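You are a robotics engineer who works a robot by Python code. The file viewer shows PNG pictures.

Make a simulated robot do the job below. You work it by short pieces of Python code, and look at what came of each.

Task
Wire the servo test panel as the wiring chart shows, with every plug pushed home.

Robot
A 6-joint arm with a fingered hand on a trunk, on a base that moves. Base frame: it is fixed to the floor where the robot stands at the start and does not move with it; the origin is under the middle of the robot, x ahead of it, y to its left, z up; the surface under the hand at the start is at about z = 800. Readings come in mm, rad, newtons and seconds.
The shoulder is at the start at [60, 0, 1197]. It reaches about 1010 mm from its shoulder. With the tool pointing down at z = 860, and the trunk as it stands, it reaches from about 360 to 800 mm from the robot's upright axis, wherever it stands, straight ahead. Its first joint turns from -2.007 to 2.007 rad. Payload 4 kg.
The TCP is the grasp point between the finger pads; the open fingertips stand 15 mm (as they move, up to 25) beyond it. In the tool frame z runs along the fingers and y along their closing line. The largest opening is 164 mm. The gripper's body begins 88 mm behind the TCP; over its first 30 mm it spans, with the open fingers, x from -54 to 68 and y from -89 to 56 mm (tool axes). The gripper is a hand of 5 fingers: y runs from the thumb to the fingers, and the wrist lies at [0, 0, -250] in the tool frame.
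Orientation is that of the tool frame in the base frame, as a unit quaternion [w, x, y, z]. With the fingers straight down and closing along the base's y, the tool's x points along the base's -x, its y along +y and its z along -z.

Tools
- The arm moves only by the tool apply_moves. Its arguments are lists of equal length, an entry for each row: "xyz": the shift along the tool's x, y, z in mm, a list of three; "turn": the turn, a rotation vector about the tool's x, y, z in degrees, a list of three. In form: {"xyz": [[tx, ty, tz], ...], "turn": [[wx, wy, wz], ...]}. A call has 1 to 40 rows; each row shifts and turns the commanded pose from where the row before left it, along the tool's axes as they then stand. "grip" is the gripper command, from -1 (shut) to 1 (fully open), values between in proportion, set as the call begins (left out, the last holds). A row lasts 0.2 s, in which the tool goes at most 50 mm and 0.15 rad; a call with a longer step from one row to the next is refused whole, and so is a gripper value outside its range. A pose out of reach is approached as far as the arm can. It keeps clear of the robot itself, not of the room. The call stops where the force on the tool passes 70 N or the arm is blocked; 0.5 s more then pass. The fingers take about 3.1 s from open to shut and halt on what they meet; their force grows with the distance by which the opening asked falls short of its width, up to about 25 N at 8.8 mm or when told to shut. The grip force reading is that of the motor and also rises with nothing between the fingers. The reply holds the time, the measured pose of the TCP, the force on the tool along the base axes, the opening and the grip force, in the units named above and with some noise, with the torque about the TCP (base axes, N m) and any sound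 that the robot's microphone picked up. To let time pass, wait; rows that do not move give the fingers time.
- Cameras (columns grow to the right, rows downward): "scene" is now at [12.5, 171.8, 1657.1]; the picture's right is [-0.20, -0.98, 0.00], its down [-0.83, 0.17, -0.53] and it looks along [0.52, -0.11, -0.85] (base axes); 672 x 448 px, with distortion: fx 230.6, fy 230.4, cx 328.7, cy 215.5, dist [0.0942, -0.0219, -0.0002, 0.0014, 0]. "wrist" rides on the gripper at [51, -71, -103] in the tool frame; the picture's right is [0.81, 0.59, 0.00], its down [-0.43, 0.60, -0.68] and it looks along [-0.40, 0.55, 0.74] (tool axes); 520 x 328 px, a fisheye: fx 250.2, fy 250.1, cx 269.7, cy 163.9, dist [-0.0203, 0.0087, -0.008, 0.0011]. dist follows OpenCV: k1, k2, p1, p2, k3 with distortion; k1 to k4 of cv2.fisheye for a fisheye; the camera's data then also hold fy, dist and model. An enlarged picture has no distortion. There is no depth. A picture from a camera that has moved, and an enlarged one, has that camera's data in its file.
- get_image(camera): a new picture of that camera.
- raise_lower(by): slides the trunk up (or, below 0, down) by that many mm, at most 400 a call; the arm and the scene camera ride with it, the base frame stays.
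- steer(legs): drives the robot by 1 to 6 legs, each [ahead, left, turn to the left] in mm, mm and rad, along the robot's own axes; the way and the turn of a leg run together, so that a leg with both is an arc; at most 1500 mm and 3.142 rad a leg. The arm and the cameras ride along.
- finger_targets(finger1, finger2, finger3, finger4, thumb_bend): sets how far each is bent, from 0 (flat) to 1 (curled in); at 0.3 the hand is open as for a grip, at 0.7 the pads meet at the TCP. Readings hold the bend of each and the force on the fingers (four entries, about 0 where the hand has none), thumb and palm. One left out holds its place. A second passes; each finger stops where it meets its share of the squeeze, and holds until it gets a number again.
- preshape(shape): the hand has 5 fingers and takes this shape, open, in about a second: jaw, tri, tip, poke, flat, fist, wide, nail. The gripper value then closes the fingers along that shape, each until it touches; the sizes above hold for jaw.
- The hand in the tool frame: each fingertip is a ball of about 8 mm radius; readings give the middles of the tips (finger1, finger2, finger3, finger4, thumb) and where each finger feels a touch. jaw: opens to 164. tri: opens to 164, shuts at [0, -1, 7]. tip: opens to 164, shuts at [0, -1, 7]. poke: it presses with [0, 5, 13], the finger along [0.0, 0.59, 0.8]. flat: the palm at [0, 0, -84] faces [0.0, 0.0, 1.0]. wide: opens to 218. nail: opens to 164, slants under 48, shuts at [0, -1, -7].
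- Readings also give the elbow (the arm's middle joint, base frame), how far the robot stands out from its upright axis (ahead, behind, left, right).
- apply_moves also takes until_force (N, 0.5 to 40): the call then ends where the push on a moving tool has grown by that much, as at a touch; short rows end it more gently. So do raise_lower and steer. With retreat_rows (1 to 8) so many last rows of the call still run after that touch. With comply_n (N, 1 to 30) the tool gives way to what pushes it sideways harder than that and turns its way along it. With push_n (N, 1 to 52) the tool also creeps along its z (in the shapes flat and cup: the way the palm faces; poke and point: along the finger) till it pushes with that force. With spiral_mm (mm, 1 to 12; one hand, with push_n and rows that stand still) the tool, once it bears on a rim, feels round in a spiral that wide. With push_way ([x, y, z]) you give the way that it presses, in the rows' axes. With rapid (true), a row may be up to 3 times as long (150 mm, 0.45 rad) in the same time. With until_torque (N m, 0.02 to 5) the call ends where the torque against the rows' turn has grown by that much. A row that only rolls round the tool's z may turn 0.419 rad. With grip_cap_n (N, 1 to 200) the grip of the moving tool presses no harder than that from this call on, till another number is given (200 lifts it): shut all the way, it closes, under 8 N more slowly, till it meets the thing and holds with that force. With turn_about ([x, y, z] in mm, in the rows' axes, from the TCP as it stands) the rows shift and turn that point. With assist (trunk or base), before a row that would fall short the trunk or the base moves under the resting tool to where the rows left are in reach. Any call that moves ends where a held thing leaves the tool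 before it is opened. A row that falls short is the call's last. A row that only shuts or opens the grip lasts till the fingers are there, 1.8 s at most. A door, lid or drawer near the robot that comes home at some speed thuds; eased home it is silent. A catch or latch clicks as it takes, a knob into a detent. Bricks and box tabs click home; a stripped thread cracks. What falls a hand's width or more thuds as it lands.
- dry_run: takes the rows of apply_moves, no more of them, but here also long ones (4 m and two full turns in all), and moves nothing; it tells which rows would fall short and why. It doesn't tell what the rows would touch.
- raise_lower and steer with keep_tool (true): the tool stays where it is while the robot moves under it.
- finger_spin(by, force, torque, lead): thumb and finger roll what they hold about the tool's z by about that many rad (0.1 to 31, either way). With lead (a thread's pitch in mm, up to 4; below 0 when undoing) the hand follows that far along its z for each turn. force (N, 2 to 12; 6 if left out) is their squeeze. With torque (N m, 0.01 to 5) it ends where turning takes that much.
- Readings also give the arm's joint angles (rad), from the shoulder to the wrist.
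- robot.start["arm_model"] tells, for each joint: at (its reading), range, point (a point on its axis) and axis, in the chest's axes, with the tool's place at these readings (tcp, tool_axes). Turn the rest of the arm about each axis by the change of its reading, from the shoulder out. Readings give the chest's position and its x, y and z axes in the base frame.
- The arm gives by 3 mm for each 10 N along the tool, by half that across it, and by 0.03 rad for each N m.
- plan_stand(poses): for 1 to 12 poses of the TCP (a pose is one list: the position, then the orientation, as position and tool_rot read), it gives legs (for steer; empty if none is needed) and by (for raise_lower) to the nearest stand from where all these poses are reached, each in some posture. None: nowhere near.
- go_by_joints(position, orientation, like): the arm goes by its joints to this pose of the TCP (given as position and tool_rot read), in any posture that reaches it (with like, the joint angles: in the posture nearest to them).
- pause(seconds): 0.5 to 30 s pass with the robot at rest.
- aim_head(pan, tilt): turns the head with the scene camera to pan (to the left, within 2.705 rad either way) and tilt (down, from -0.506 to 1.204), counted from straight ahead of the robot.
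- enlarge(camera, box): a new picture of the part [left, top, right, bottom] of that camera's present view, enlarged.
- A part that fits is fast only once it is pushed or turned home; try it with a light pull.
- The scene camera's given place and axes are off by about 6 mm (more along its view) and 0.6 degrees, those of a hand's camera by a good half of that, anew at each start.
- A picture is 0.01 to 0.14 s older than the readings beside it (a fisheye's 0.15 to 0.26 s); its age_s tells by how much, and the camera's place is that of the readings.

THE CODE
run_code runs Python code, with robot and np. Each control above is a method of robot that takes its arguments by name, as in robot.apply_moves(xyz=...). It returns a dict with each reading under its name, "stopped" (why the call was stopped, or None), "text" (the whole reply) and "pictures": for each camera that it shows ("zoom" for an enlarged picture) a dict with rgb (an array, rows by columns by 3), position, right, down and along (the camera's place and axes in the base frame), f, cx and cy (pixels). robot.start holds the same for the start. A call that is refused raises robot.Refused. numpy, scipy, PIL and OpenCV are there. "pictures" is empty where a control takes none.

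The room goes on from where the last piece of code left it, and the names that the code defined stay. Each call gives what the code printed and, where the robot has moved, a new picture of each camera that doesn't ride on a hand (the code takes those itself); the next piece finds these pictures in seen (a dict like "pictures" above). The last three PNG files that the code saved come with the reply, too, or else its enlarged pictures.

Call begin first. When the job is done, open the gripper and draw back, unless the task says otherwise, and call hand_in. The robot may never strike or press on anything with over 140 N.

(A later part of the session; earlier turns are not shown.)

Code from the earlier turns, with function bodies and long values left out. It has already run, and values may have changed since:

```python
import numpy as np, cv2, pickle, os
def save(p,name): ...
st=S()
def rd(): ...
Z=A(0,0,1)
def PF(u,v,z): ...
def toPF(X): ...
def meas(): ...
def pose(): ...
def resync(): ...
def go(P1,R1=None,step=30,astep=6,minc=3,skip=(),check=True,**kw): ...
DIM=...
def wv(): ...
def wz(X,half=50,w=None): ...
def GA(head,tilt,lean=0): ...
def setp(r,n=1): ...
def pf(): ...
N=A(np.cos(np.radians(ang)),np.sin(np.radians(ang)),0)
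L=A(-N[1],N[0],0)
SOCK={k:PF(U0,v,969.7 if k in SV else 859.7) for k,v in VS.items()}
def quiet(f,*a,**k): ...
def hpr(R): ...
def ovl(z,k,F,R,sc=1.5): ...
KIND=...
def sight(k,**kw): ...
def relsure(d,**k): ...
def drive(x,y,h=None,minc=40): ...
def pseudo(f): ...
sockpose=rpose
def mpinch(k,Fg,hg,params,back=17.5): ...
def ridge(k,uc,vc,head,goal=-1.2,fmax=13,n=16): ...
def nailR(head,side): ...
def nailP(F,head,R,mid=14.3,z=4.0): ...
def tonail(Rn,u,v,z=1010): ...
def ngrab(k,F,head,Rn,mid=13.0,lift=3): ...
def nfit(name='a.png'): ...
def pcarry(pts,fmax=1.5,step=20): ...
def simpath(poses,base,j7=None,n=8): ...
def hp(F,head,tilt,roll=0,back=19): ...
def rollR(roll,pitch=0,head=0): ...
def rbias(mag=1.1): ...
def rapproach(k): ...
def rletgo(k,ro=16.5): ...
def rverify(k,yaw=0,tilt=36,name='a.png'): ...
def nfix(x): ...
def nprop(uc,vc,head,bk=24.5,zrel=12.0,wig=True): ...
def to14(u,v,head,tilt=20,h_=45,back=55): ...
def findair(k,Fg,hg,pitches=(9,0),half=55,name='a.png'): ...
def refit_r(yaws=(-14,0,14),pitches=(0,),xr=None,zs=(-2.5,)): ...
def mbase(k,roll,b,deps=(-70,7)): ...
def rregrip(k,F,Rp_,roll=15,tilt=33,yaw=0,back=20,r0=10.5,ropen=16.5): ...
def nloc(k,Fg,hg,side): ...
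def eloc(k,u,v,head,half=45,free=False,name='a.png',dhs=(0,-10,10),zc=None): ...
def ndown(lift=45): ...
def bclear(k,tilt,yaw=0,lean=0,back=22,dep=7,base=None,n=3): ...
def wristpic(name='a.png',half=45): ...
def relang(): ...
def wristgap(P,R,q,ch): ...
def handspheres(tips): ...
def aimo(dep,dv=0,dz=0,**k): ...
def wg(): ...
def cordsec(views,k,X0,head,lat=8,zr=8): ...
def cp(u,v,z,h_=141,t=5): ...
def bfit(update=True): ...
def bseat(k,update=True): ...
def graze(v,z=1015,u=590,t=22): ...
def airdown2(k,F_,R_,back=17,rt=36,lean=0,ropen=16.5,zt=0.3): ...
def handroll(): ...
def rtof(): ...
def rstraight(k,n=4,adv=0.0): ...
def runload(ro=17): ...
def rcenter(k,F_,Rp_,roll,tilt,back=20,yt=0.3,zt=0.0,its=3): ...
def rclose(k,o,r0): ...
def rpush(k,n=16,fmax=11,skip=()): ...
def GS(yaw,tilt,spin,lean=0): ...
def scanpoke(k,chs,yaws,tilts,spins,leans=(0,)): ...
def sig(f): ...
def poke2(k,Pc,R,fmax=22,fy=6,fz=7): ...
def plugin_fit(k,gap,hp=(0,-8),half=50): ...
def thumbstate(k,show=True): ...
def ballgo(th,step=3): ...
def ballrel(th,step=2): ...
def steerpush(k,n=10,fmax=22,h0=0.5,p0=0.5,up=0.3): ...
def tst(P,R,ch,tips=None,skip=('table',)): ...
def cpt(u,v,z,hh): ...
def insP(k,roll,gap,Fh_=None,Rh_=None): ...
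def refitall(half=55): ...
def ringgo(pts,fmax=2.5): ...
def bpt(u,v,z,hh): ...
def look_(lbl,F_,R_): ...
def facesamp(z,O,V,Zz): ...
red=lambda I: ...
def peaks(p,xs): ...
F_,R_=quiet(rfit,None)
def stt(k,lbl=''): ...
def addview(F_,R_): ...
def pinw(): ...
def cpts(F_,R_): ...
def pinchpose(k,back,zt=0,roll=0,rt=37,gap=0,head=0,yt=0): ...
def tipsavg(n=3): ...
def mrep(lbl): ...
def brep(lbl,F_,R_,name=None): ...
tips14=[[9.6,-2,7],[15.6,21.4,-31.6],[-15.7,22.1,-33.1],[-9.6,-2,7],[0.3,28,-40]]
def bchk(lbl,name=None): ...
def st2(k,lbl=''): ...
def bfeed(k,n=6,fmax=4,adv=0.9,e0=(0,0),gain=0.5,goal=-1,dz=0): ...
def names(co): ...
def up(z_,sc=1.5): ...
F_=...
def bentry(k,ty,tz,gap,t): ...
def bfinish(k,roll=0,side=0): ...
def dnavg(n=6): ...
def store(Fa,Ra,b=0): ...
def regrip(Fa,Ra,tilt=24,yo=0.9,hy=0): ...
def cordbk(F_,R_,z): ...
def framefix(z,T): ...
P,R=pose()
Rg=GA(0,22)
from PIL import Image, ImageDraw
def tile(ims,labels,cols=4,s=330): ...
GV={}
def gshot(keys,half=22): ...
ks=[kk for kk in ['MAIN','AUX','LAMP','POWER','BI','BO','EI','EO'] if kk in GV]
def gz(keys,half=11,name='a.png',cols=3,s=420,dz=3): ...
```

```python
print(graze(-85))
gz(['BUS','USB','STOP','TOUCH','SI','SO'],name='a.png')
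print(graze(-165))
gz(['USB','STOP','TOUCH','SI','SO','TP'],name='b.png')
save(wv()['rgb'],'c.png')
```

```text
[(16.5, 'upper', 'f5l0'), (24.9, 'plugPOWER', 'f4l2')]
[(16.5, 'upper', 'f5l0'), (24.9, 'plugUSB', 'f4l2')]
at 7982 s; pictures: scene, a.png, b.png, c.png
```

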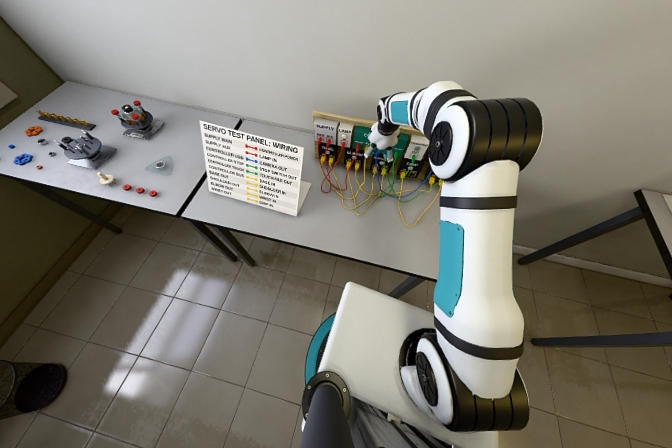

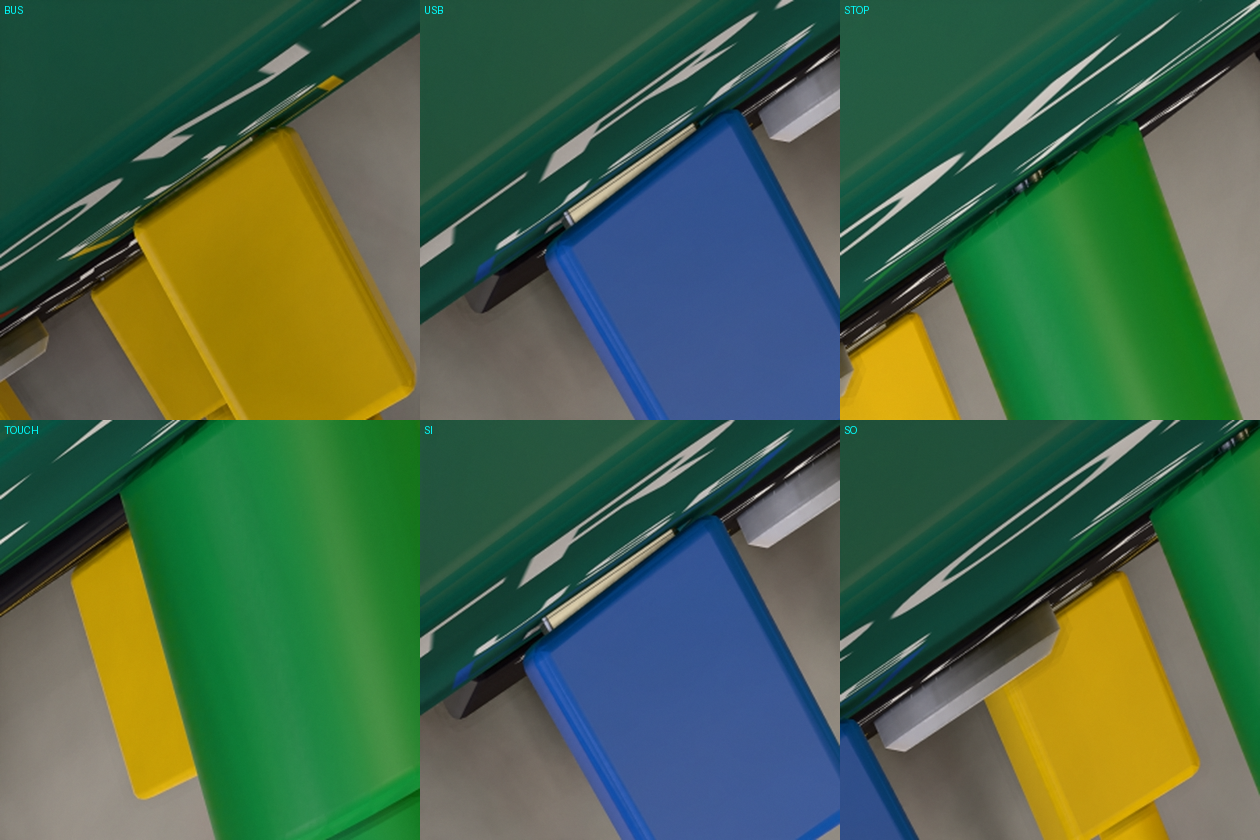

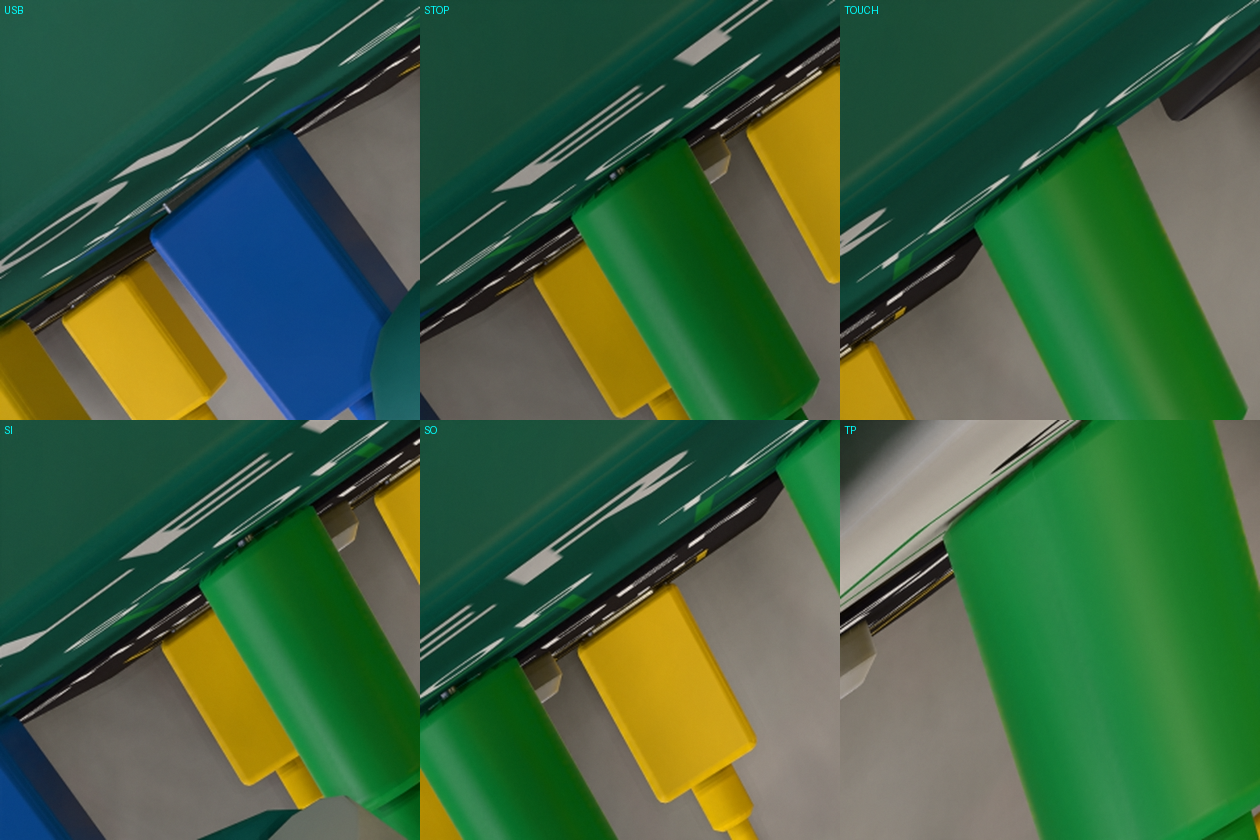

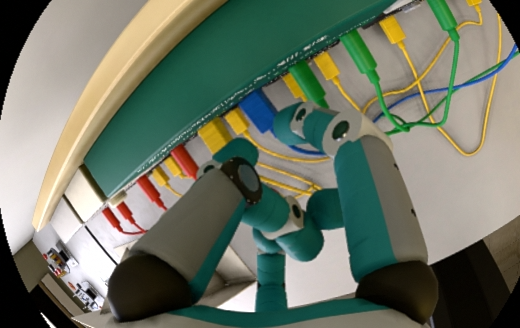

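```python
print(graze(-245))
gz(['TOUCH','TP','GI','CAM','WI','SS'],name='a.png')
for yaw in (0,-15,-30,15):
    for v in (-335,-400):
        Rg=GA(yaw,22); cam=PF(617,v,1137); Pg=cam-Rg@np.array([51,-71,-103.])
        print(yaw,v,tst(Pg,Rg,st.r['chest position']))
```

```text
[(16.4, 'upper', 'f5l0'), (19.8, 'tp', 'f1l1')]
0 -335 (-0.1, [-0.0, 0.5, -3.1], (9.6, 'cam', 'f1l1'))
0 -400 (-0.01, [0.1, 0.5, 3.0], (8.7, 'cam', 'f4l2'))
-15 -335 (0.36, [-0.2, 0.6, -2.6], (-6.3, 'tp', 'f4l1'))
-15 -400 (0.21, [-0.2, 0.6, -2.8], (-10.1, 'cam', 'f4l2'))
-30 -335 (0.71, [-0.3, 0.7, -2.3], (-24.7, 'upper', 'f4l1'))
-30 -400 (0.61, [-0.3, 0.7, -2.4], (-24.7, 'upper', 'f4l1'))
15 -335 (0.32, [0.2, 0.5, 2.7], (12.5, 'cam', 'f1l1'))
15 -400 (0.48, [0.3, 0.5, 2.5], (16.7, 'stop', 'f1l1'))
at 7983 s; pictures: scene, a.png
```

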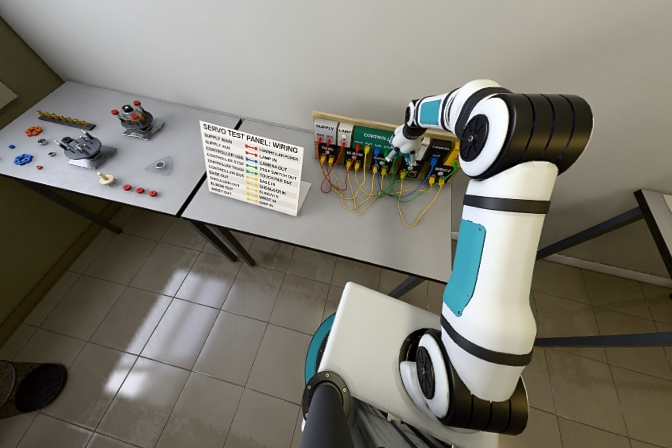

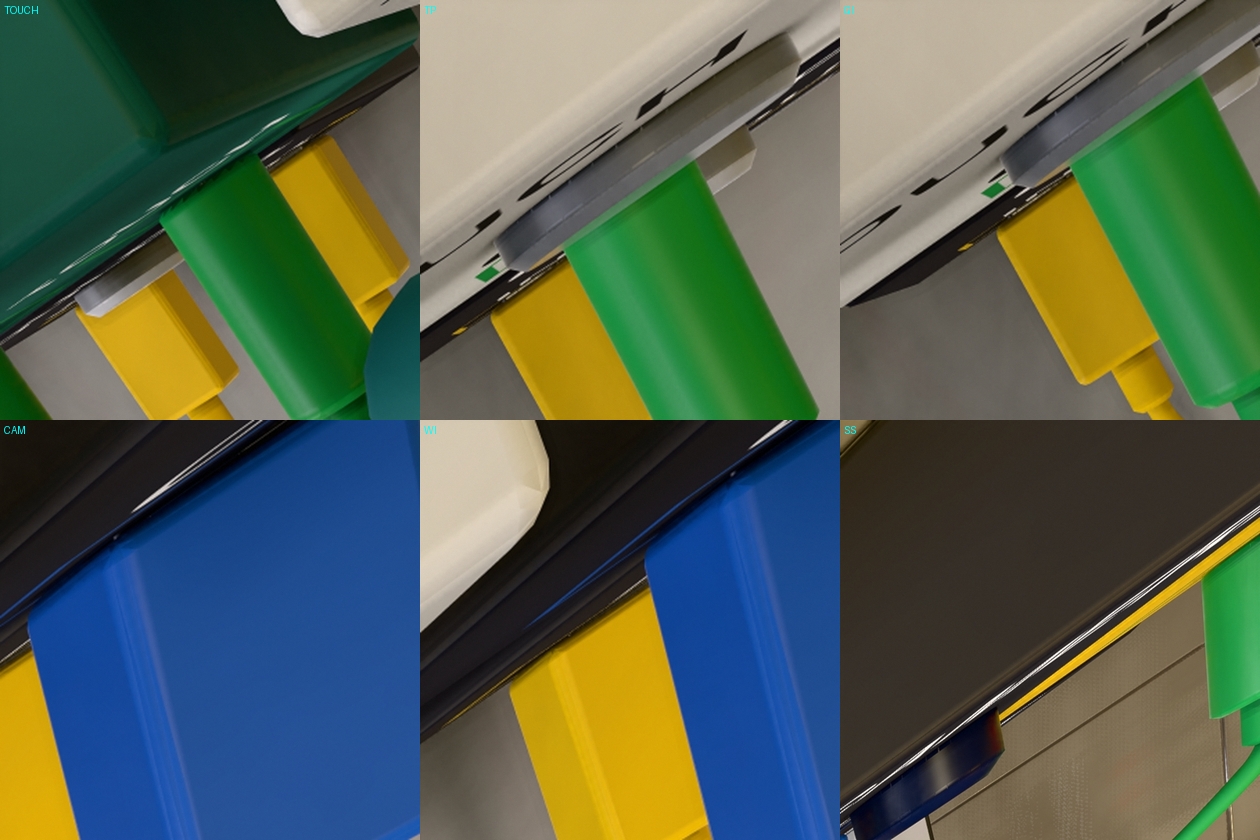

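```python
for t in (5,12):
  for yaw in (-12,-20):
    for v in (-330,-410):
        Rg=GA(yaw,t); cam=PF(617,v,1140); Pg=cam-Rg@np.array([51,-71,-103.])
        print(t,yaw,v,tst(Pg,Rg,st.r['chest position']))
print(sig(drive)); print(pseudo(drive))
```

```text
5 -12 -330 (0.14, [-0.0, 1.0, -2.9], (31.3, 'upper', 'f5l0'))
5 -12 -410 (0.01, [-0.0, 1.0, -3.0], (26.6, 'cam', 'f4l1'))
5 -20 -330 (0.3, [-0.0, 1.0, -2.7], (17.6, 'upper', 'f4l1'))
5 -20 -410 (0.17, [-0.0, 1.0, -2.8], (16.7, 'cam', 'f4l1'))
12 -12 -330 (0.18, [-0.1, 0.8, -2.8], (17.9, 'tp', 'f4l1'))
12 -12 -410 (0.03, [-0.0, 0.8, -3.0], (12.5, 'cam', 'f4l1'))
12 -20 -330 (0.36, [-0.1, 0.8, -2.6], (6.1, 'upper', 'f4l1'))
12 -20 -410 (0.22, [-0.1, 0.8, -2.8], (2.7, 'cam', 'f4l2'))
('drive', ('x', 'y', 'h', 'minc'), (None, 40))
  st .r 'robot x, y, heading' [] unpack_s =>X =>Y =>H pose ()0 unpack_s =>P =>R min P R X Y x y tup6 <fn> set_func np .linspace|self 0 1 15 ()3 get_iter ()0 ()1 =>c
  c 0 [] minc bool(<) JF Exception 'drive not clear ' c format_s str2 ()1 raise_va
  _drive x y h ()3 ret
at 7983 s; pictures: none, as the robot has not moved
```

```python
def gcam(v,yaw=-20,t=5,u=617,z=1140):
    Rg=GA(yaw,t); Pg=PF(u,v,z)-Rg@np.array([51,-71,-103.])
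    go(Pg,Rg); rd()
resync()
gcam(-305)
gz(['TP','GI','GO','CAM','WI','WO'],name='a.png')
gcam(-395)
gz(['CAM','WI','SS','WO'],name='b.png',cols=2,s=500)
save(wv()['rgb'],'c.png')
```

```text
at 7987 s; pictures: scene, a.png, b.png, c.png
```

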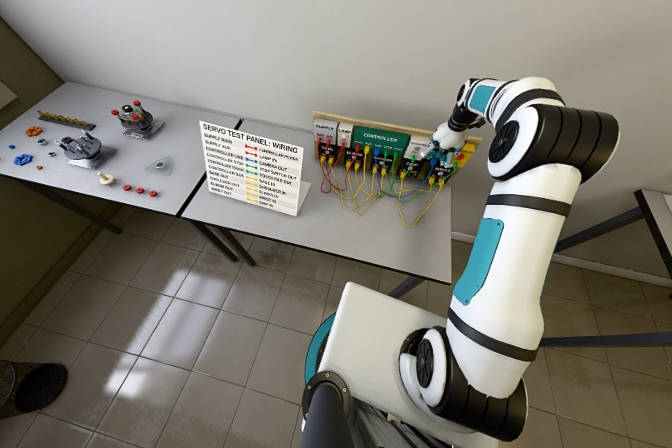

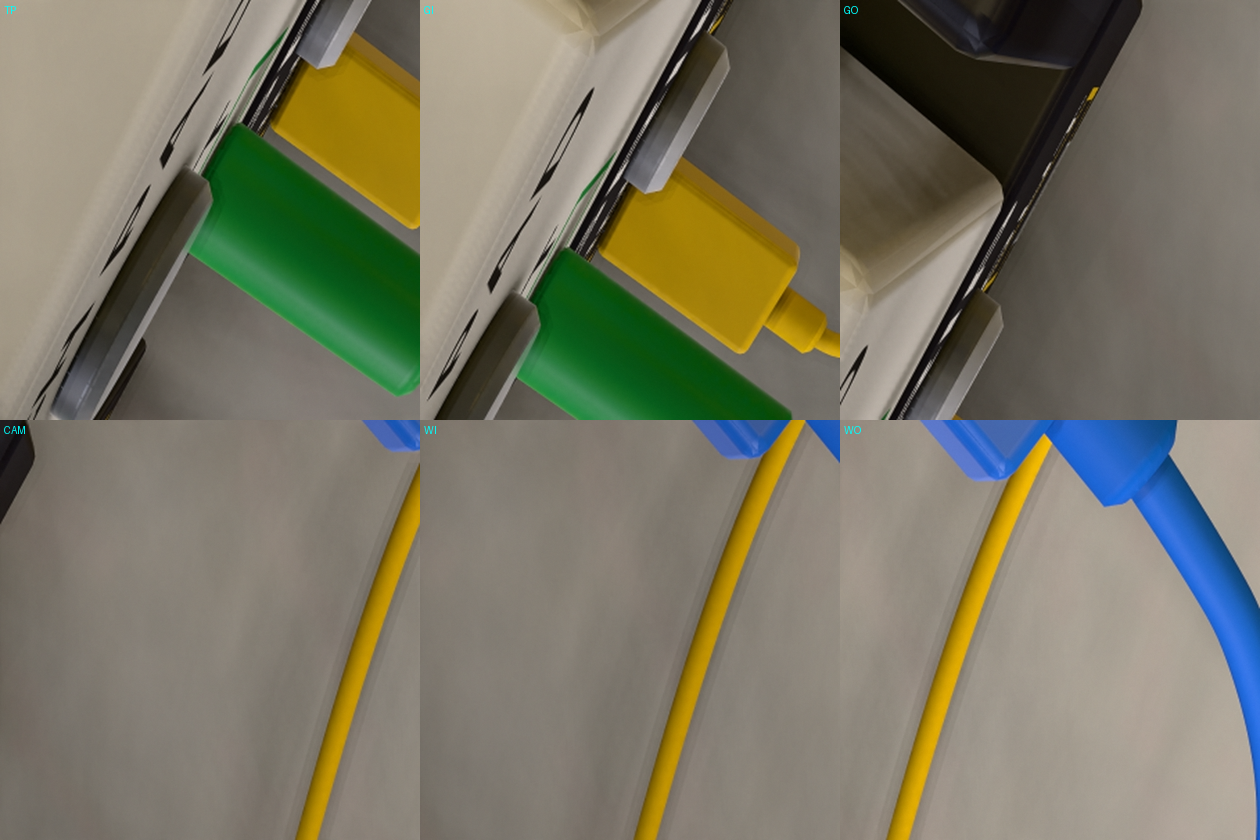

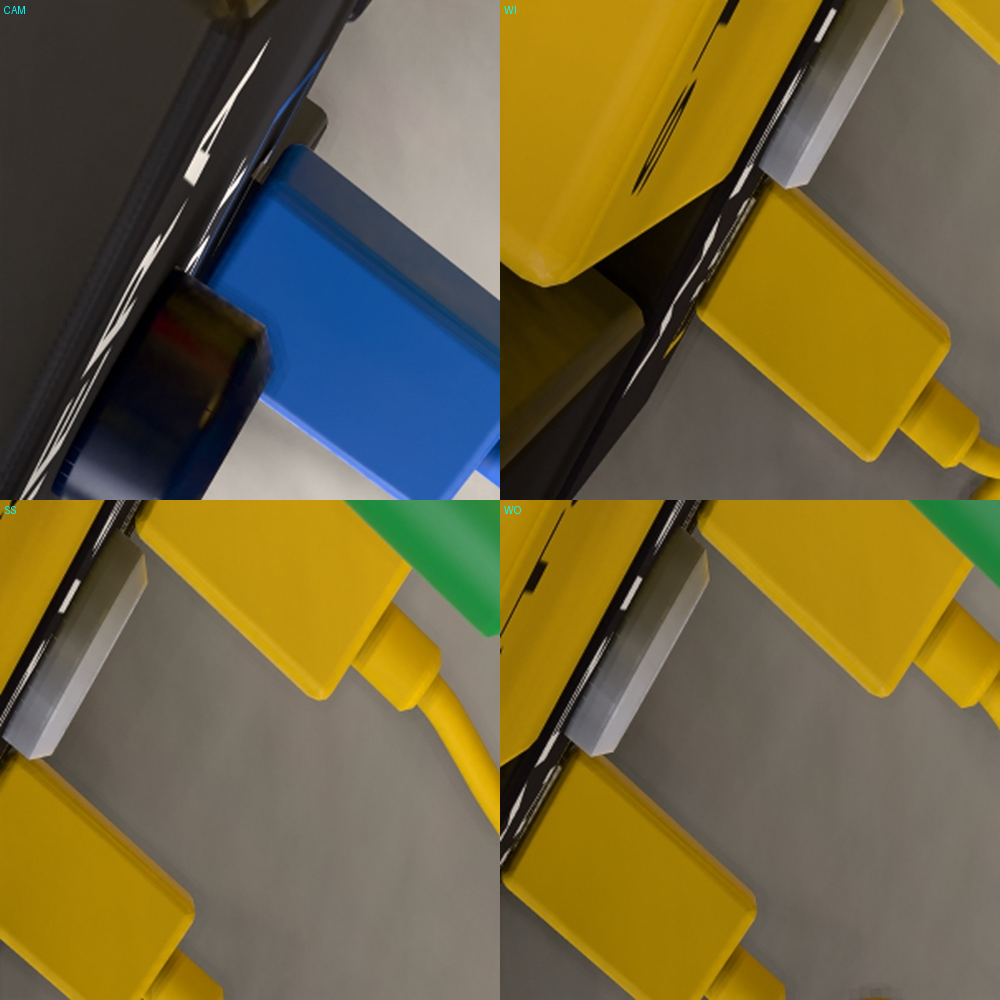

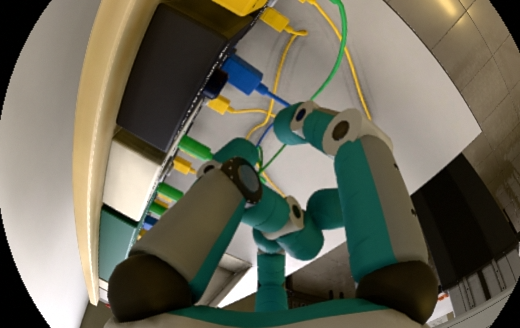

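```python
for v in (-450,-480):
  for yaw,t in ((-22,10),(-25,12),(-20,15)):
    Rg=GA(yaw,t); Pg=PF(617,v,1140)-Rg@np.array([51,-71,-103.])
    print(v,yaw,t,tst(Pg,Rg,st.r['chest position']))
gcam(-475,yaw=-22,t=8)
gz(['CAM','WI','SS','WO'],name='b.png',cols=2,s=500)
save(wv()['rgb'],'c.png')
```

```text
-450 -22 10 (0.18, [-0.1, 0.9, -2.8], (6.0, 'upper', 'f4l1'))
-450 -25 12 (0.26, [-0.1, 0.8, -2.7], (-2.3, 'upper', 'f4l1'))
-450 -20 15 (0.17, [-0.1, 0.8, -2.8], (1.1, 'upper', 'f4l1'))
-480 -22 10 (0.13, [-0.1, 0.9, -2.9], (4.4, 'stop', 'f4l2'))
-480 -25 12 (0.21, [-0.1, 0.9, -2.8], (-2.5, 'stop', 'f4l2'))
-480 -20 15 (0.11, [-0.1, 0.8, -2.9], (-4.2, 'stop', 'f4l2'))
at 7989 s; pictures: scene, b.png, c.png
```

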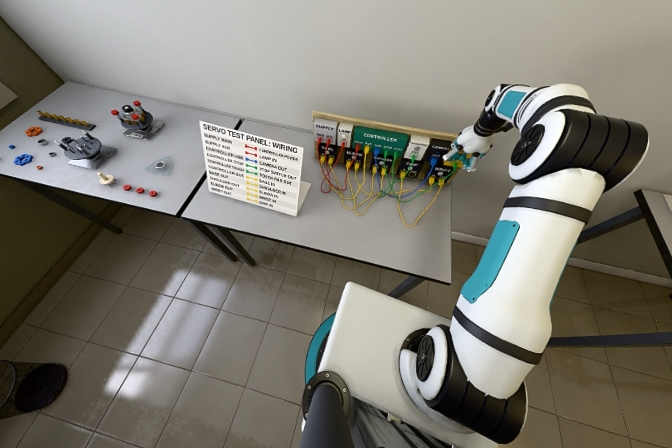

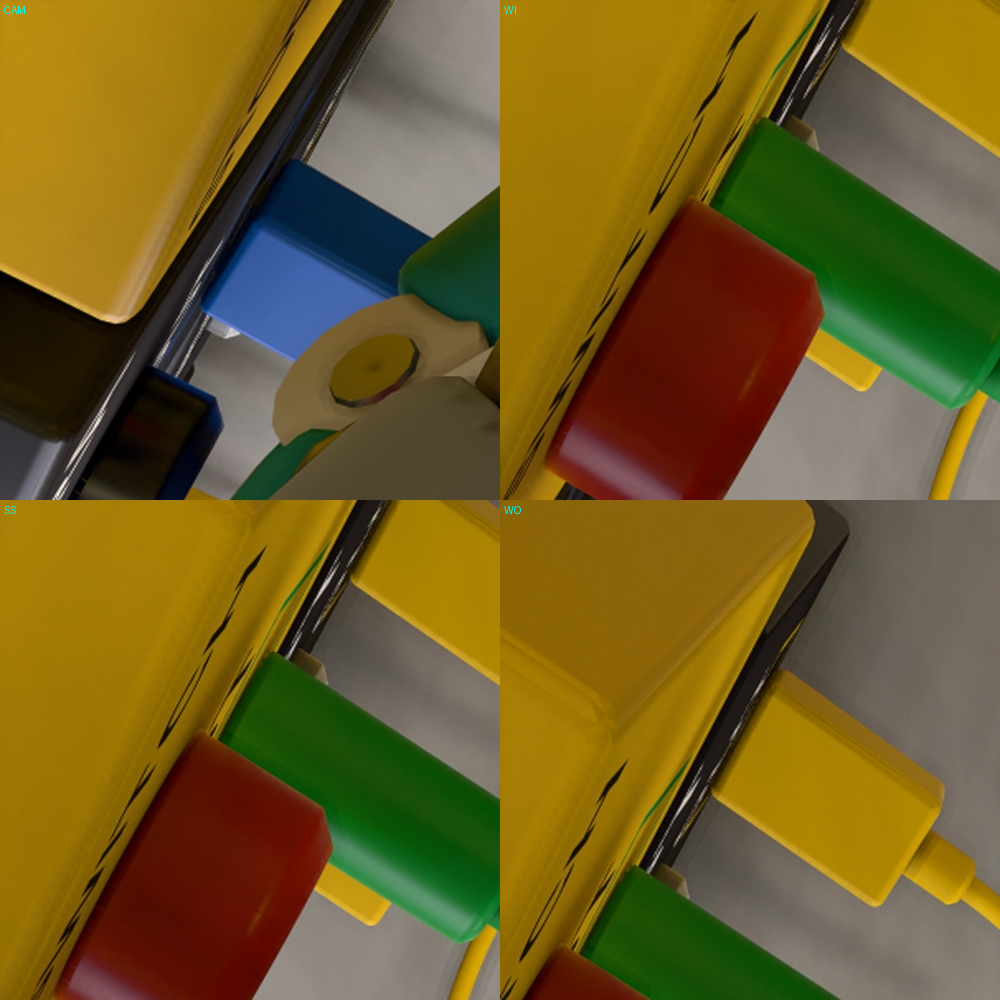

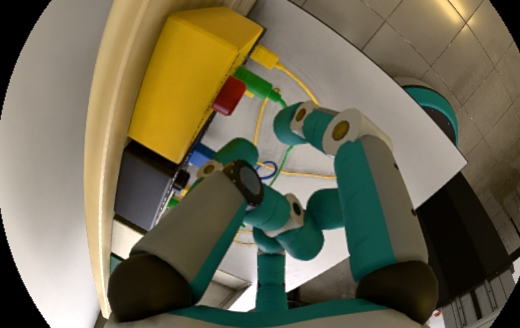

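```python
resync()
P,R=pose()
go(P-N*50+Z*15,R); rd()
print(DIM); print(KIND['USB'],KIND['STOP'],KIND['MAIN']); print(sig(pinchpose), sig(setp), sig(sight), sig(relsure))
print(pseudo(sight))
for kk in ('USB','STOP','MAIN'):
    Lb=DIM[KIND[kk]]['L']
    for roll in (0,12):
        for rt in (30,36):
            Pp,Rp=pinchpose(kk,Lb+9,0,roll,rt)
            print(kk,roll,rt,tst(Pp,Rp,st.r['chest position'],tips=tips14,skip=('table','plug'+kk)))
print(st.r['fingertips'])
```

```text
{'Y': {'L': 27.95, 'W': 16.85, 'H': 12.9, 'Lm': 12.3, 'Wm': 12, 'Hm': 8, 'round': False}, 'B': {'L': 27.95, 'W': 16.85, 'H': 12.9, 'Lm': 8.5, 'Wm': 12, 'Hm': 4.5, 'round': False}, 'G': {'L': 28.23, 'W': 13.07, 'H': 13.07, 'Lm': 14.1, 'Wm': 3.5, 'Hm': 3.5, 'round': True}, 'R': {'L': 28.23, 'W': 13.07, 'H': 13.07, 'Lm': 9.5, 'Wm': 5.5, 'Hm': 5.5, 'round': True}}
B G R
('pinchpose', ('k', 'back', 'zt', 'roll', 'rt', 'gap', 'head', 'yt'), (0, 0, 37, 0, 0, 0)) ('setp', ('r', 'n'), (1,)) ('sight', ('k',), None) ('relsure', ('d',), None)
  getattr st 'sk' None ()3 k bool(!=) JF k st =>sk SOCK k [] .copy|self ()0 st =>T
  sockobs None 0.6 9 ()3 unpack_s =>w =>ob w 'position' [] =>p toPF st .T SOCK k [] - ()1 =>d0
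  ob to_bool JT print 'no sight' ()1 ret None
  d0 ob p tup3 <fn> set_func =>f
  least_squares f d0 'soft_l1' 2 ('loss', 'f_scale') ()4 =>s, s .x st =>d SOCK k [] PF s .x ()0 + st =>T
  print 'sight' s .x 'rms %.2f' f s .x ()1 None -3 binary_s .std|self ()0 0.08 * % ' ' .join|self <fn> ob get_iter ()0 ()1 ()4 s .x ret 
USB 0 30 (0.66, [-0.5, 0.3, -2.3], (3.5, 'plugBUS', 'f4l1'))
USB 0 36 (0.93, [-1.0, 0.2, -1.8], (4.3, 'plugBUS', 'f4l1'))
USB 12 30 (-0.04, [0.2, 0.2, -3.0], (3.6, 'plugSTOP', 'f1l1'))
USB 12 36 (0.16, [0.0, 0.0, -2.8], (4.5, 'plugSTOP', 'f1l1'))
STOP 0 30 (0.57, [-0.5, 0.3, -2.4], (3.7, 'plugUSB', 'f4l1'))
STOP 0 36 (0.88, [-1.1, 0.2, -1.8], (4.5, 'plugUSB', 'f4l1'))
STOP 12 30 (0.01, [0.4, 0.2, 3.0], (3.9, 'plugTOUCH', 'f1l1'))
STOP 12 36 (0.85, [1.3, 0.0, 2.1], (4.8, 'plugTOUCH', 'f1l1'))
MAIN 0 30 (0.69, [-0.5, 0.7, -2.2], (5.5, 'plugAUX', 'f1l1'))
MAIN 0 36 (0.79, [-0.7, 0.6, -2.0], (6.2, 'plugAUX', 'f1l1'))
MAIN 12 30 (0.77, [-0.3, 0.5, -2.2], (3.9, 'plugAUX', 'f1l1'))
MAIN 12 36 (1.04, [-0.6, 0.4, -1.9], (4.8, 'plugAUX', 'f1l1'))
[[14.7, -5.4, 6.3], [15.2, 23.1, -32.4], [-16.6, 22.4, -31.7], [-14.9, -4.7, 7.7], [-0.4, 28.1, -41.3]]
at 7990 s; pictures: scene
```

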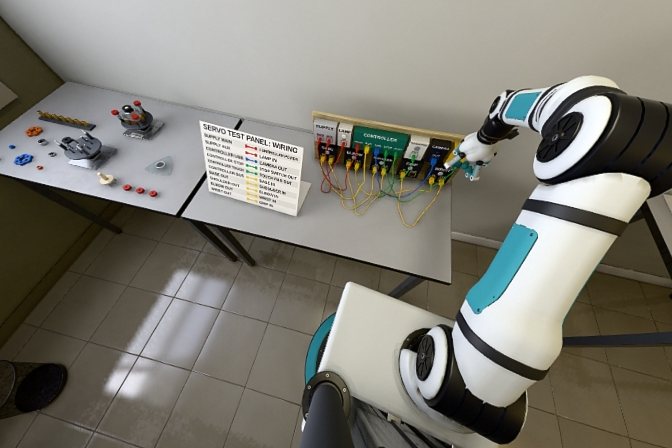

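```python
k='USB'
Lb=DIM[KIND[k]]['L']
Pp,Rp=pinchpose(k,Lb+11,0,0,33,gap=1)
resync()
P,R=pose()
go(PF(540,-150,1040),GA(0,25)); rd()
go(Pp+Z*32,Rp); rd()
setp(13); rd()
st.sk=None
d=sight(k); print(d)
z=wz(SOCK[k]-N*25,40); save(z['rgb'],'a.png')
print(np.round(toPF(pose()[0]),1), st.r['fingertips'])
```

```text
no sight
None
[ 578.1 -104.6 1005.5] [[12.9, -4.0, 6.0], [15.2, 23.1, -32.4], [-16.6, 22.4, -31.7], [-12.9, -3.9, 6.9], [-0.5, 28.6, -41.9]]
at 7996 s; pictures: scene, a.png
```

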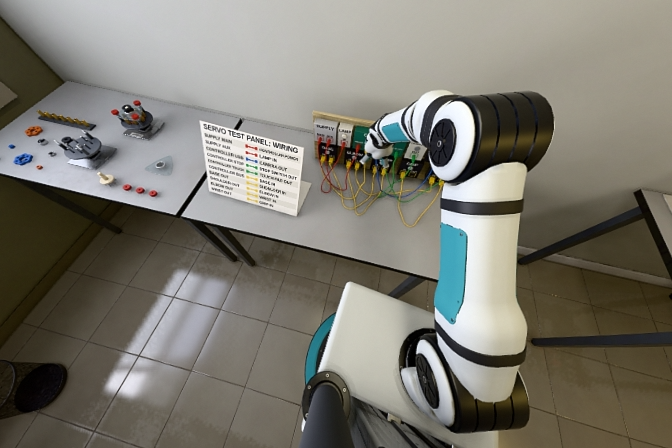

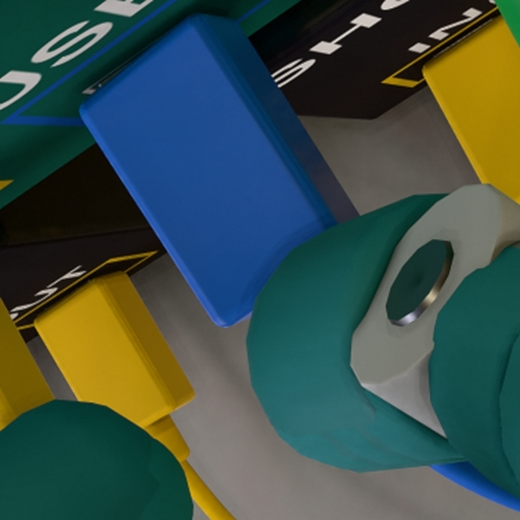

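```python
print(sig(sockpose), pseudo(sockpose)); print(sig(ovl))
z=wz(SOCK[k]-N*18,34)
st.T=SOCK[k].copy()
F_,R_=sockpose(k,1.0)
save(ovl(z,'B',F_,R_),'a.png')
```

```text
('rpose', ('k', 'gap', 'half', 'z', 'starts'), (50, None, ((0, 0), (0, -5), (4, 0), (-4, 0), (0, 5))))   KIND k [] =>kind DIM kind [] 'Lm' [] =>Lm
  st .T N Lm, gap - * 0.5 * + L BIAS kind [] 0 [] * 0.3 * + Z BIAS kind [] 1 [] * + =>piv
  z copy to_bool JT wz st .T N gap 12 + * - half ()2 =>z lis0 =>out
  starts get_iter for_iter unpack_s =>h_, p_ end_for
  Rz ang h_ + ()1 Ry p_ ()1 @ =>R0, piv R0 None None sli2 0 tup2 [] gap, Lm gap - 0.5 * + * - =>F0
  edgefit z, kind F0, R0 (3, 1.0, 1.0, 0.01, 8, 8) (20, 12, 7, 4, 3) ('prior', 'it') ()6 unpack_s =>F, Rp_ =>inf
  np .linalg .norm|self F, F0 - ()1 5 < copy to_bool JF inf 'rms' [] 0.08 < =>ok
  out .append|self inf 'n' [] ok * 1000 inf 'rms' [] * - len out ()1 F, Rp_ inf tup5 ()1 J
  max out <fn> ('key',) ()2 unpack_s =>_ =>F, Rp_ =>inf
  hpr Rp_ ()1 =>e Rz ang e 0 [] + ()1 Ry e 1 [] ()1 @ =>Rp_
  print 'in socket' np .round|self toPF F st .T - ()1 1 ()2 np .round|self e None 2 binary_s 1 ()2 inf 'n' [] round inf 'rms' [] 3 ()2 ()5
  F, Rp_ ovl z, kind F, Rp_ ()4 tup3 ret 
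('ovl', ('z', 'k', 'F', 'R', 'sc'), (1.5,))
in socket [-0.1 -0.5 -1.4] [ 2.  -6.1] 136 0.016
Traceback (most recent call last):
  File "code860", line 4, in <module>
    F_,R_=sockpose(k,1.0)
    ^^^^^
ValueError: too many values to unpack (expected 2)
at 7996 s; pictures: 17485_zoom.png, 17487_zoom.png
```

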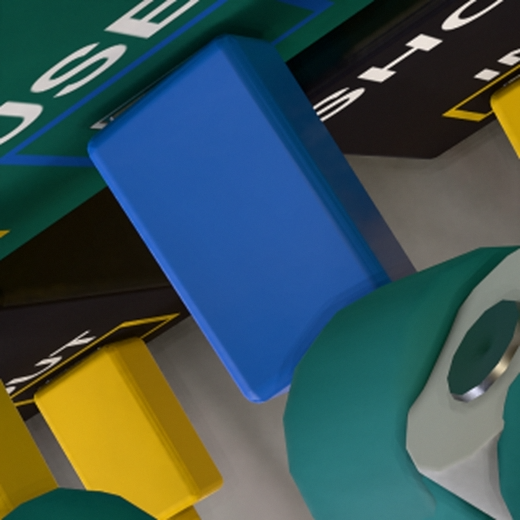

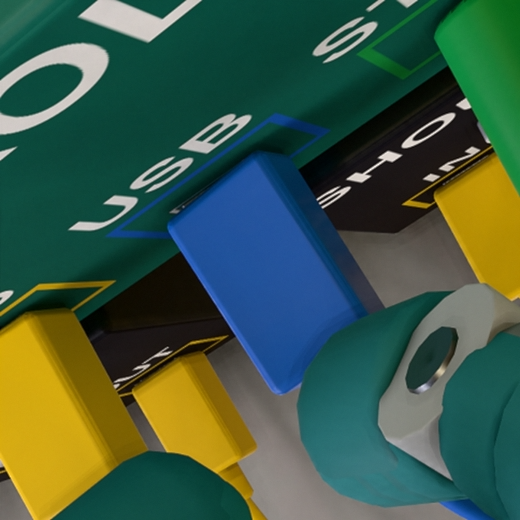

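```python
def fN():
    rd(); return toPF(st.r['mean force'])
def lower(n=8,step=4,side=0):
    for i in range(n):
        quiet(relsure,-Z*step+L*side/n,n=2,filt=0)
        f=fN(); p=pf()
        if max(p)>0.9 or np.linalg.norm(f)>2.2:
            print('contact',i,np.round(f,1),p); return False
    print('down',np.round(f,1),p); return True
setp(14); resync()
ok=lower(8,4.1,-0.4)
z=wz(SOCK[k]-N*22,40); save(z['rgb'],'a.png')
tp=np.array(st.r['fingertips']); P,R=meas()
for i in (0,3): print(i, np.round(toPF(P+R@tp[i]-SOCK[k]),1))
```

```text
down [-0.2  0.2 -0.1] (0.1, 0.1)
0 [-41.2 -13.8  -0.9]
3 [-40.9  12.   -1.7]
at 8007 s; pictures: scene, a.png
```

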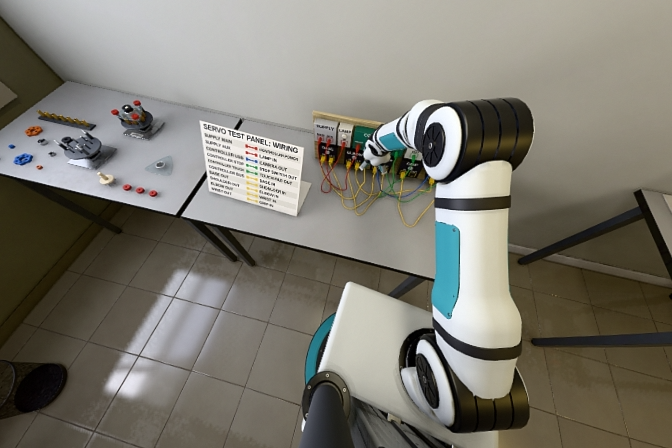

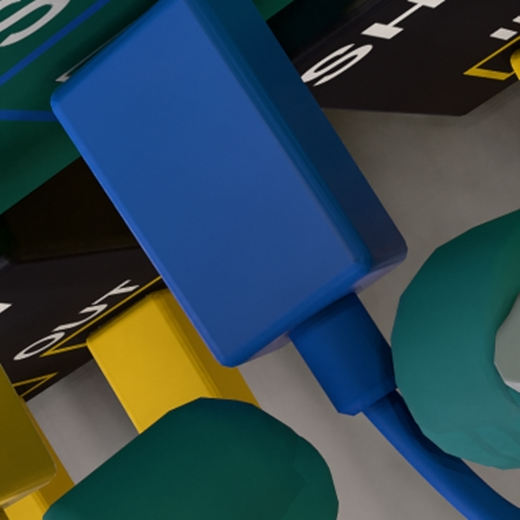

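```python
def push(k,fmax=12,n=14,adv=1.3):
    st.snd=False
    for i in range(n):
        quiet(relsure,N*adv,n=2,filt=0)
        f=fN(); tp=np.array(st.r['fingertips']); P,R=meas()
        m=toPF(P+R@(tp[0]+tp[3])/2-SOCK[k])
        print(i,np.round(f,1),pf(),np.round(m,1),'x',tp[0][0],tp[3][0],'SND' if st.snd else '')
        if f[0]<-fmax or abs(f[1])>3.5 or abs(f[2])>4: break
    return f
def unload():
    f=fN()
    for i in range(10):
        if f[0]>-2.2: break
        quiet(relsure,N*max(f[0]*0.45,-2.5),n=2,filt=0); f=fN()
    print('unloaded',np.round(f,1))
setp(11.5); setp(10); rd(); print(pf(), st.r['fingertips'][0], st.r['fingertips'][3]); resync()
z0=wz(SOCK[k]-N*18,34)
f=push(k,11.5)
z1=wz(SOCK[k]-N*18,34)
save(np.hstack([z0['rgb'],z1['rgb']]),'a.png')
```

```text
(0.2, 0.1) [10.1, -3.7, 6.8] [-9.8, -3.1, 6.4]
0 [-0.8 -0.5  0.1] (0.8, 0.6) [-39.7  -1.2  -1.1] x 8.7 -9.8 
1 [-0.8 -0.3  0.1] (0.7, 0.9) [-39.4   0.4  -1.2] x 10.5 -10.5 
2 [0.1 0.  0.7] (1.1, 1.2) [-38.9  -0.9  -4.7] x 8.8 -8.2 
3 [-4.   0.1  0.3] (3.5, 2.1) [-36.1  -1.5  -0.4] x 11.3 -8.7 
4 [-5.5 -0.3  0.5] (4.1, 2.6) [-36.5  -1.8  -1.7] x 10.9 -8.9 
5 [-5.5  0.   0.7] (3.3, 4.1) [-36.   -1.   -3.2] x 9.9 -9.9 
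6 [-8.6 -1.   1. ] (6.7, 5.3) [-35.1   1.1  -4. ] x 9.2 -11.4 
7 [-9.2 -0.9  0.2] (6.6, 5.6) [-33.9   0.5  -3.6] x 9.2 -11.4 
8 [-8.9  0.6 -0. ] (6.0, 5.7) [-34.9  -1.1  -3.1] x 9.2 -10.5 
9 [-10.2   1.1   0.4] (6.6, 6.2) [-35.   -1.1  -3. ] x 8.8 -10.2 
10 [-12.3   0.8   0.8] (7.4, 6.7) [-34.4  -0.8  -3.8] x 8.8 -10.2
at 8022 s; pictures: scene, a.png
```

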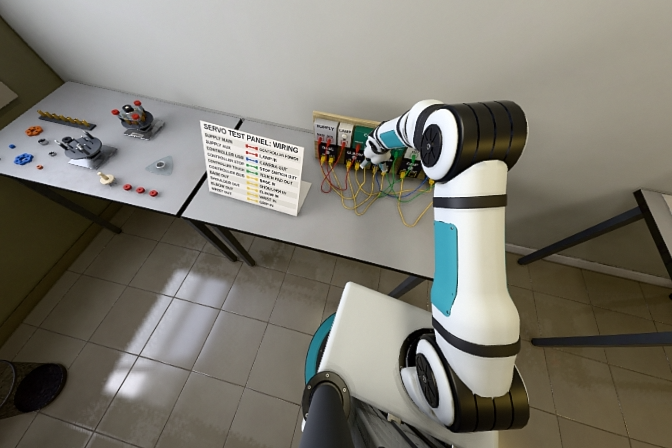

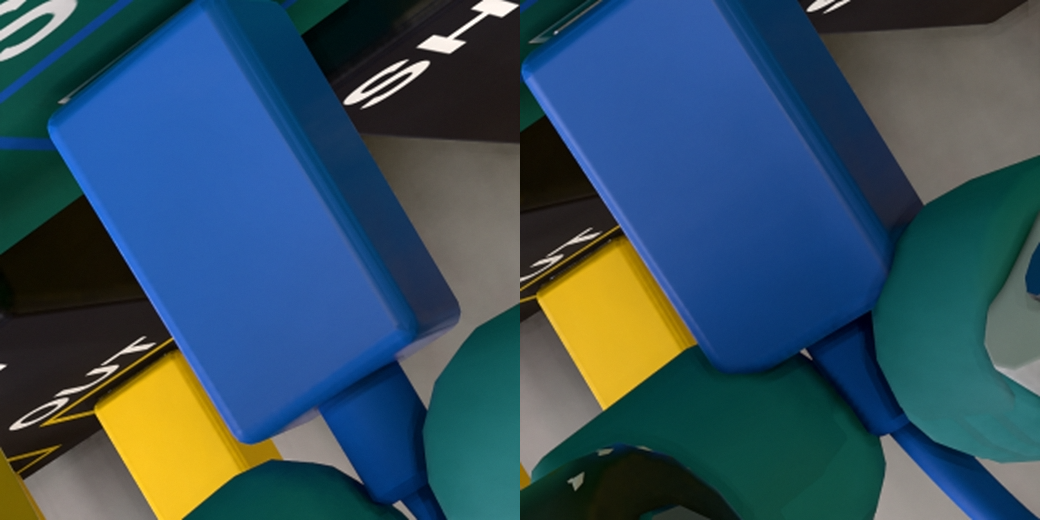

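```python
ims=[wz(SOCK[k]-N*4+Z*6,20)['rgb']]; ls=['0']
for i in range(3):
    quiet(relsure,Z*1.0,n=2,filt=0)
    f=fN(); tp=np.array(st.r['fingertips']); P,R=meas()
    m=toPF(P+R@(tp[0]+tp[3])/2-SOCK[k])
    print(i,np.round(f,1),pf(),np.round(m,1),'SND' if st.snd else '')
    ims.append(wz(SOCK[k]-N*4+Z*6,20)['rgb']); ls.append(str(i+1))
    if abs(f[2])>3: break
save(tile(ims,ls,2,500),'a.png')
```

```text
0 [-12.1   0.7   0.6] (7.3, 6.8) [-34.3  -0.8  -3.8] 
1 [-11.    0.2  -0.3] (7.3, 6.3) [-34.9  -0.4  -3.5] 
2 [-11.6   0.7  -0.2] (7.0, 6.7) [-34.9  -0.6  -3.3]
at 8026 s; pictures: scene, a.png
```

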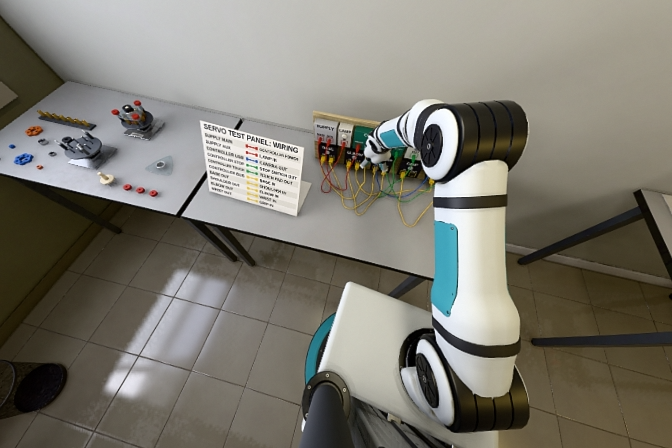

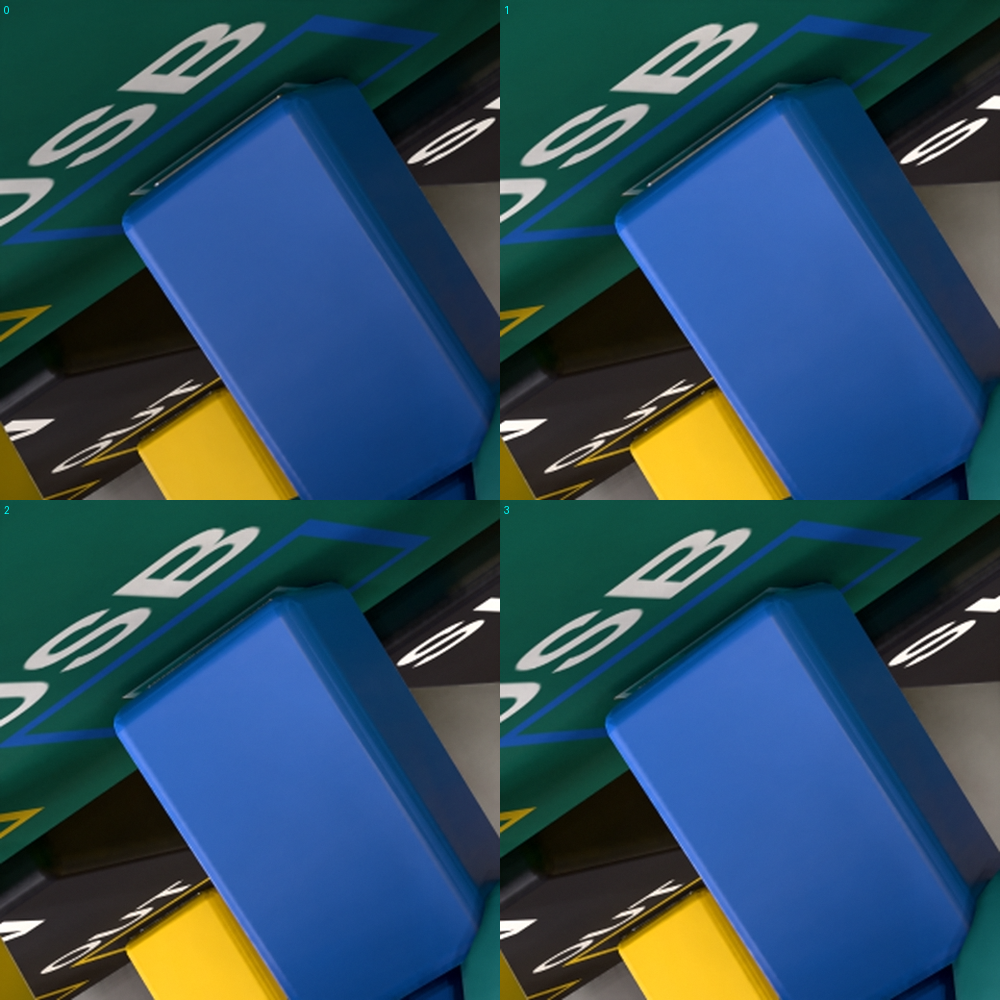

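```python
ims=[]; ls=[]
for i in range(4):
    f=fN()
    quiet(relsure,Z*1.0+N*(0.6 if f[0]>-11.8 else 0),n=2,filt=0)
    f=fN(); tp=np.array(st.r['fingertips']); P,R=meas()
    m=toPF(P+R@(tp[0]+tp[3])/2-SOCK[k])
    print(i,np.round(f,1),pf(),np.round(m,1),'SND' if st.snd else '')
    ims.append(wz(SOCK[k]-N*4+Z*6,20)['rgb']); ls.append(str(i+1))
    if abs(f[2])>2.5: break
save(tile(ims,ls,2,500),'a.png')
```

```text
0 [-12.4  -0.1  -0.4] (8.0, 6.8) [-34.6  -0.3  -3.1] 
1 [-12.5   0.4  -1.1] (7.9, 7.4) [-35.1  -0.1  -2.5] 
2 [-10.9   0.6  -1.1] (7.6, 4.2) [-35.8  -0.6  -1.1] 
3 [-10.3   0.9  -1.2] (7.5, 4.7) [-34.9  -0.9   0.4]
at 8032 s; pictures: scene, a.png
```

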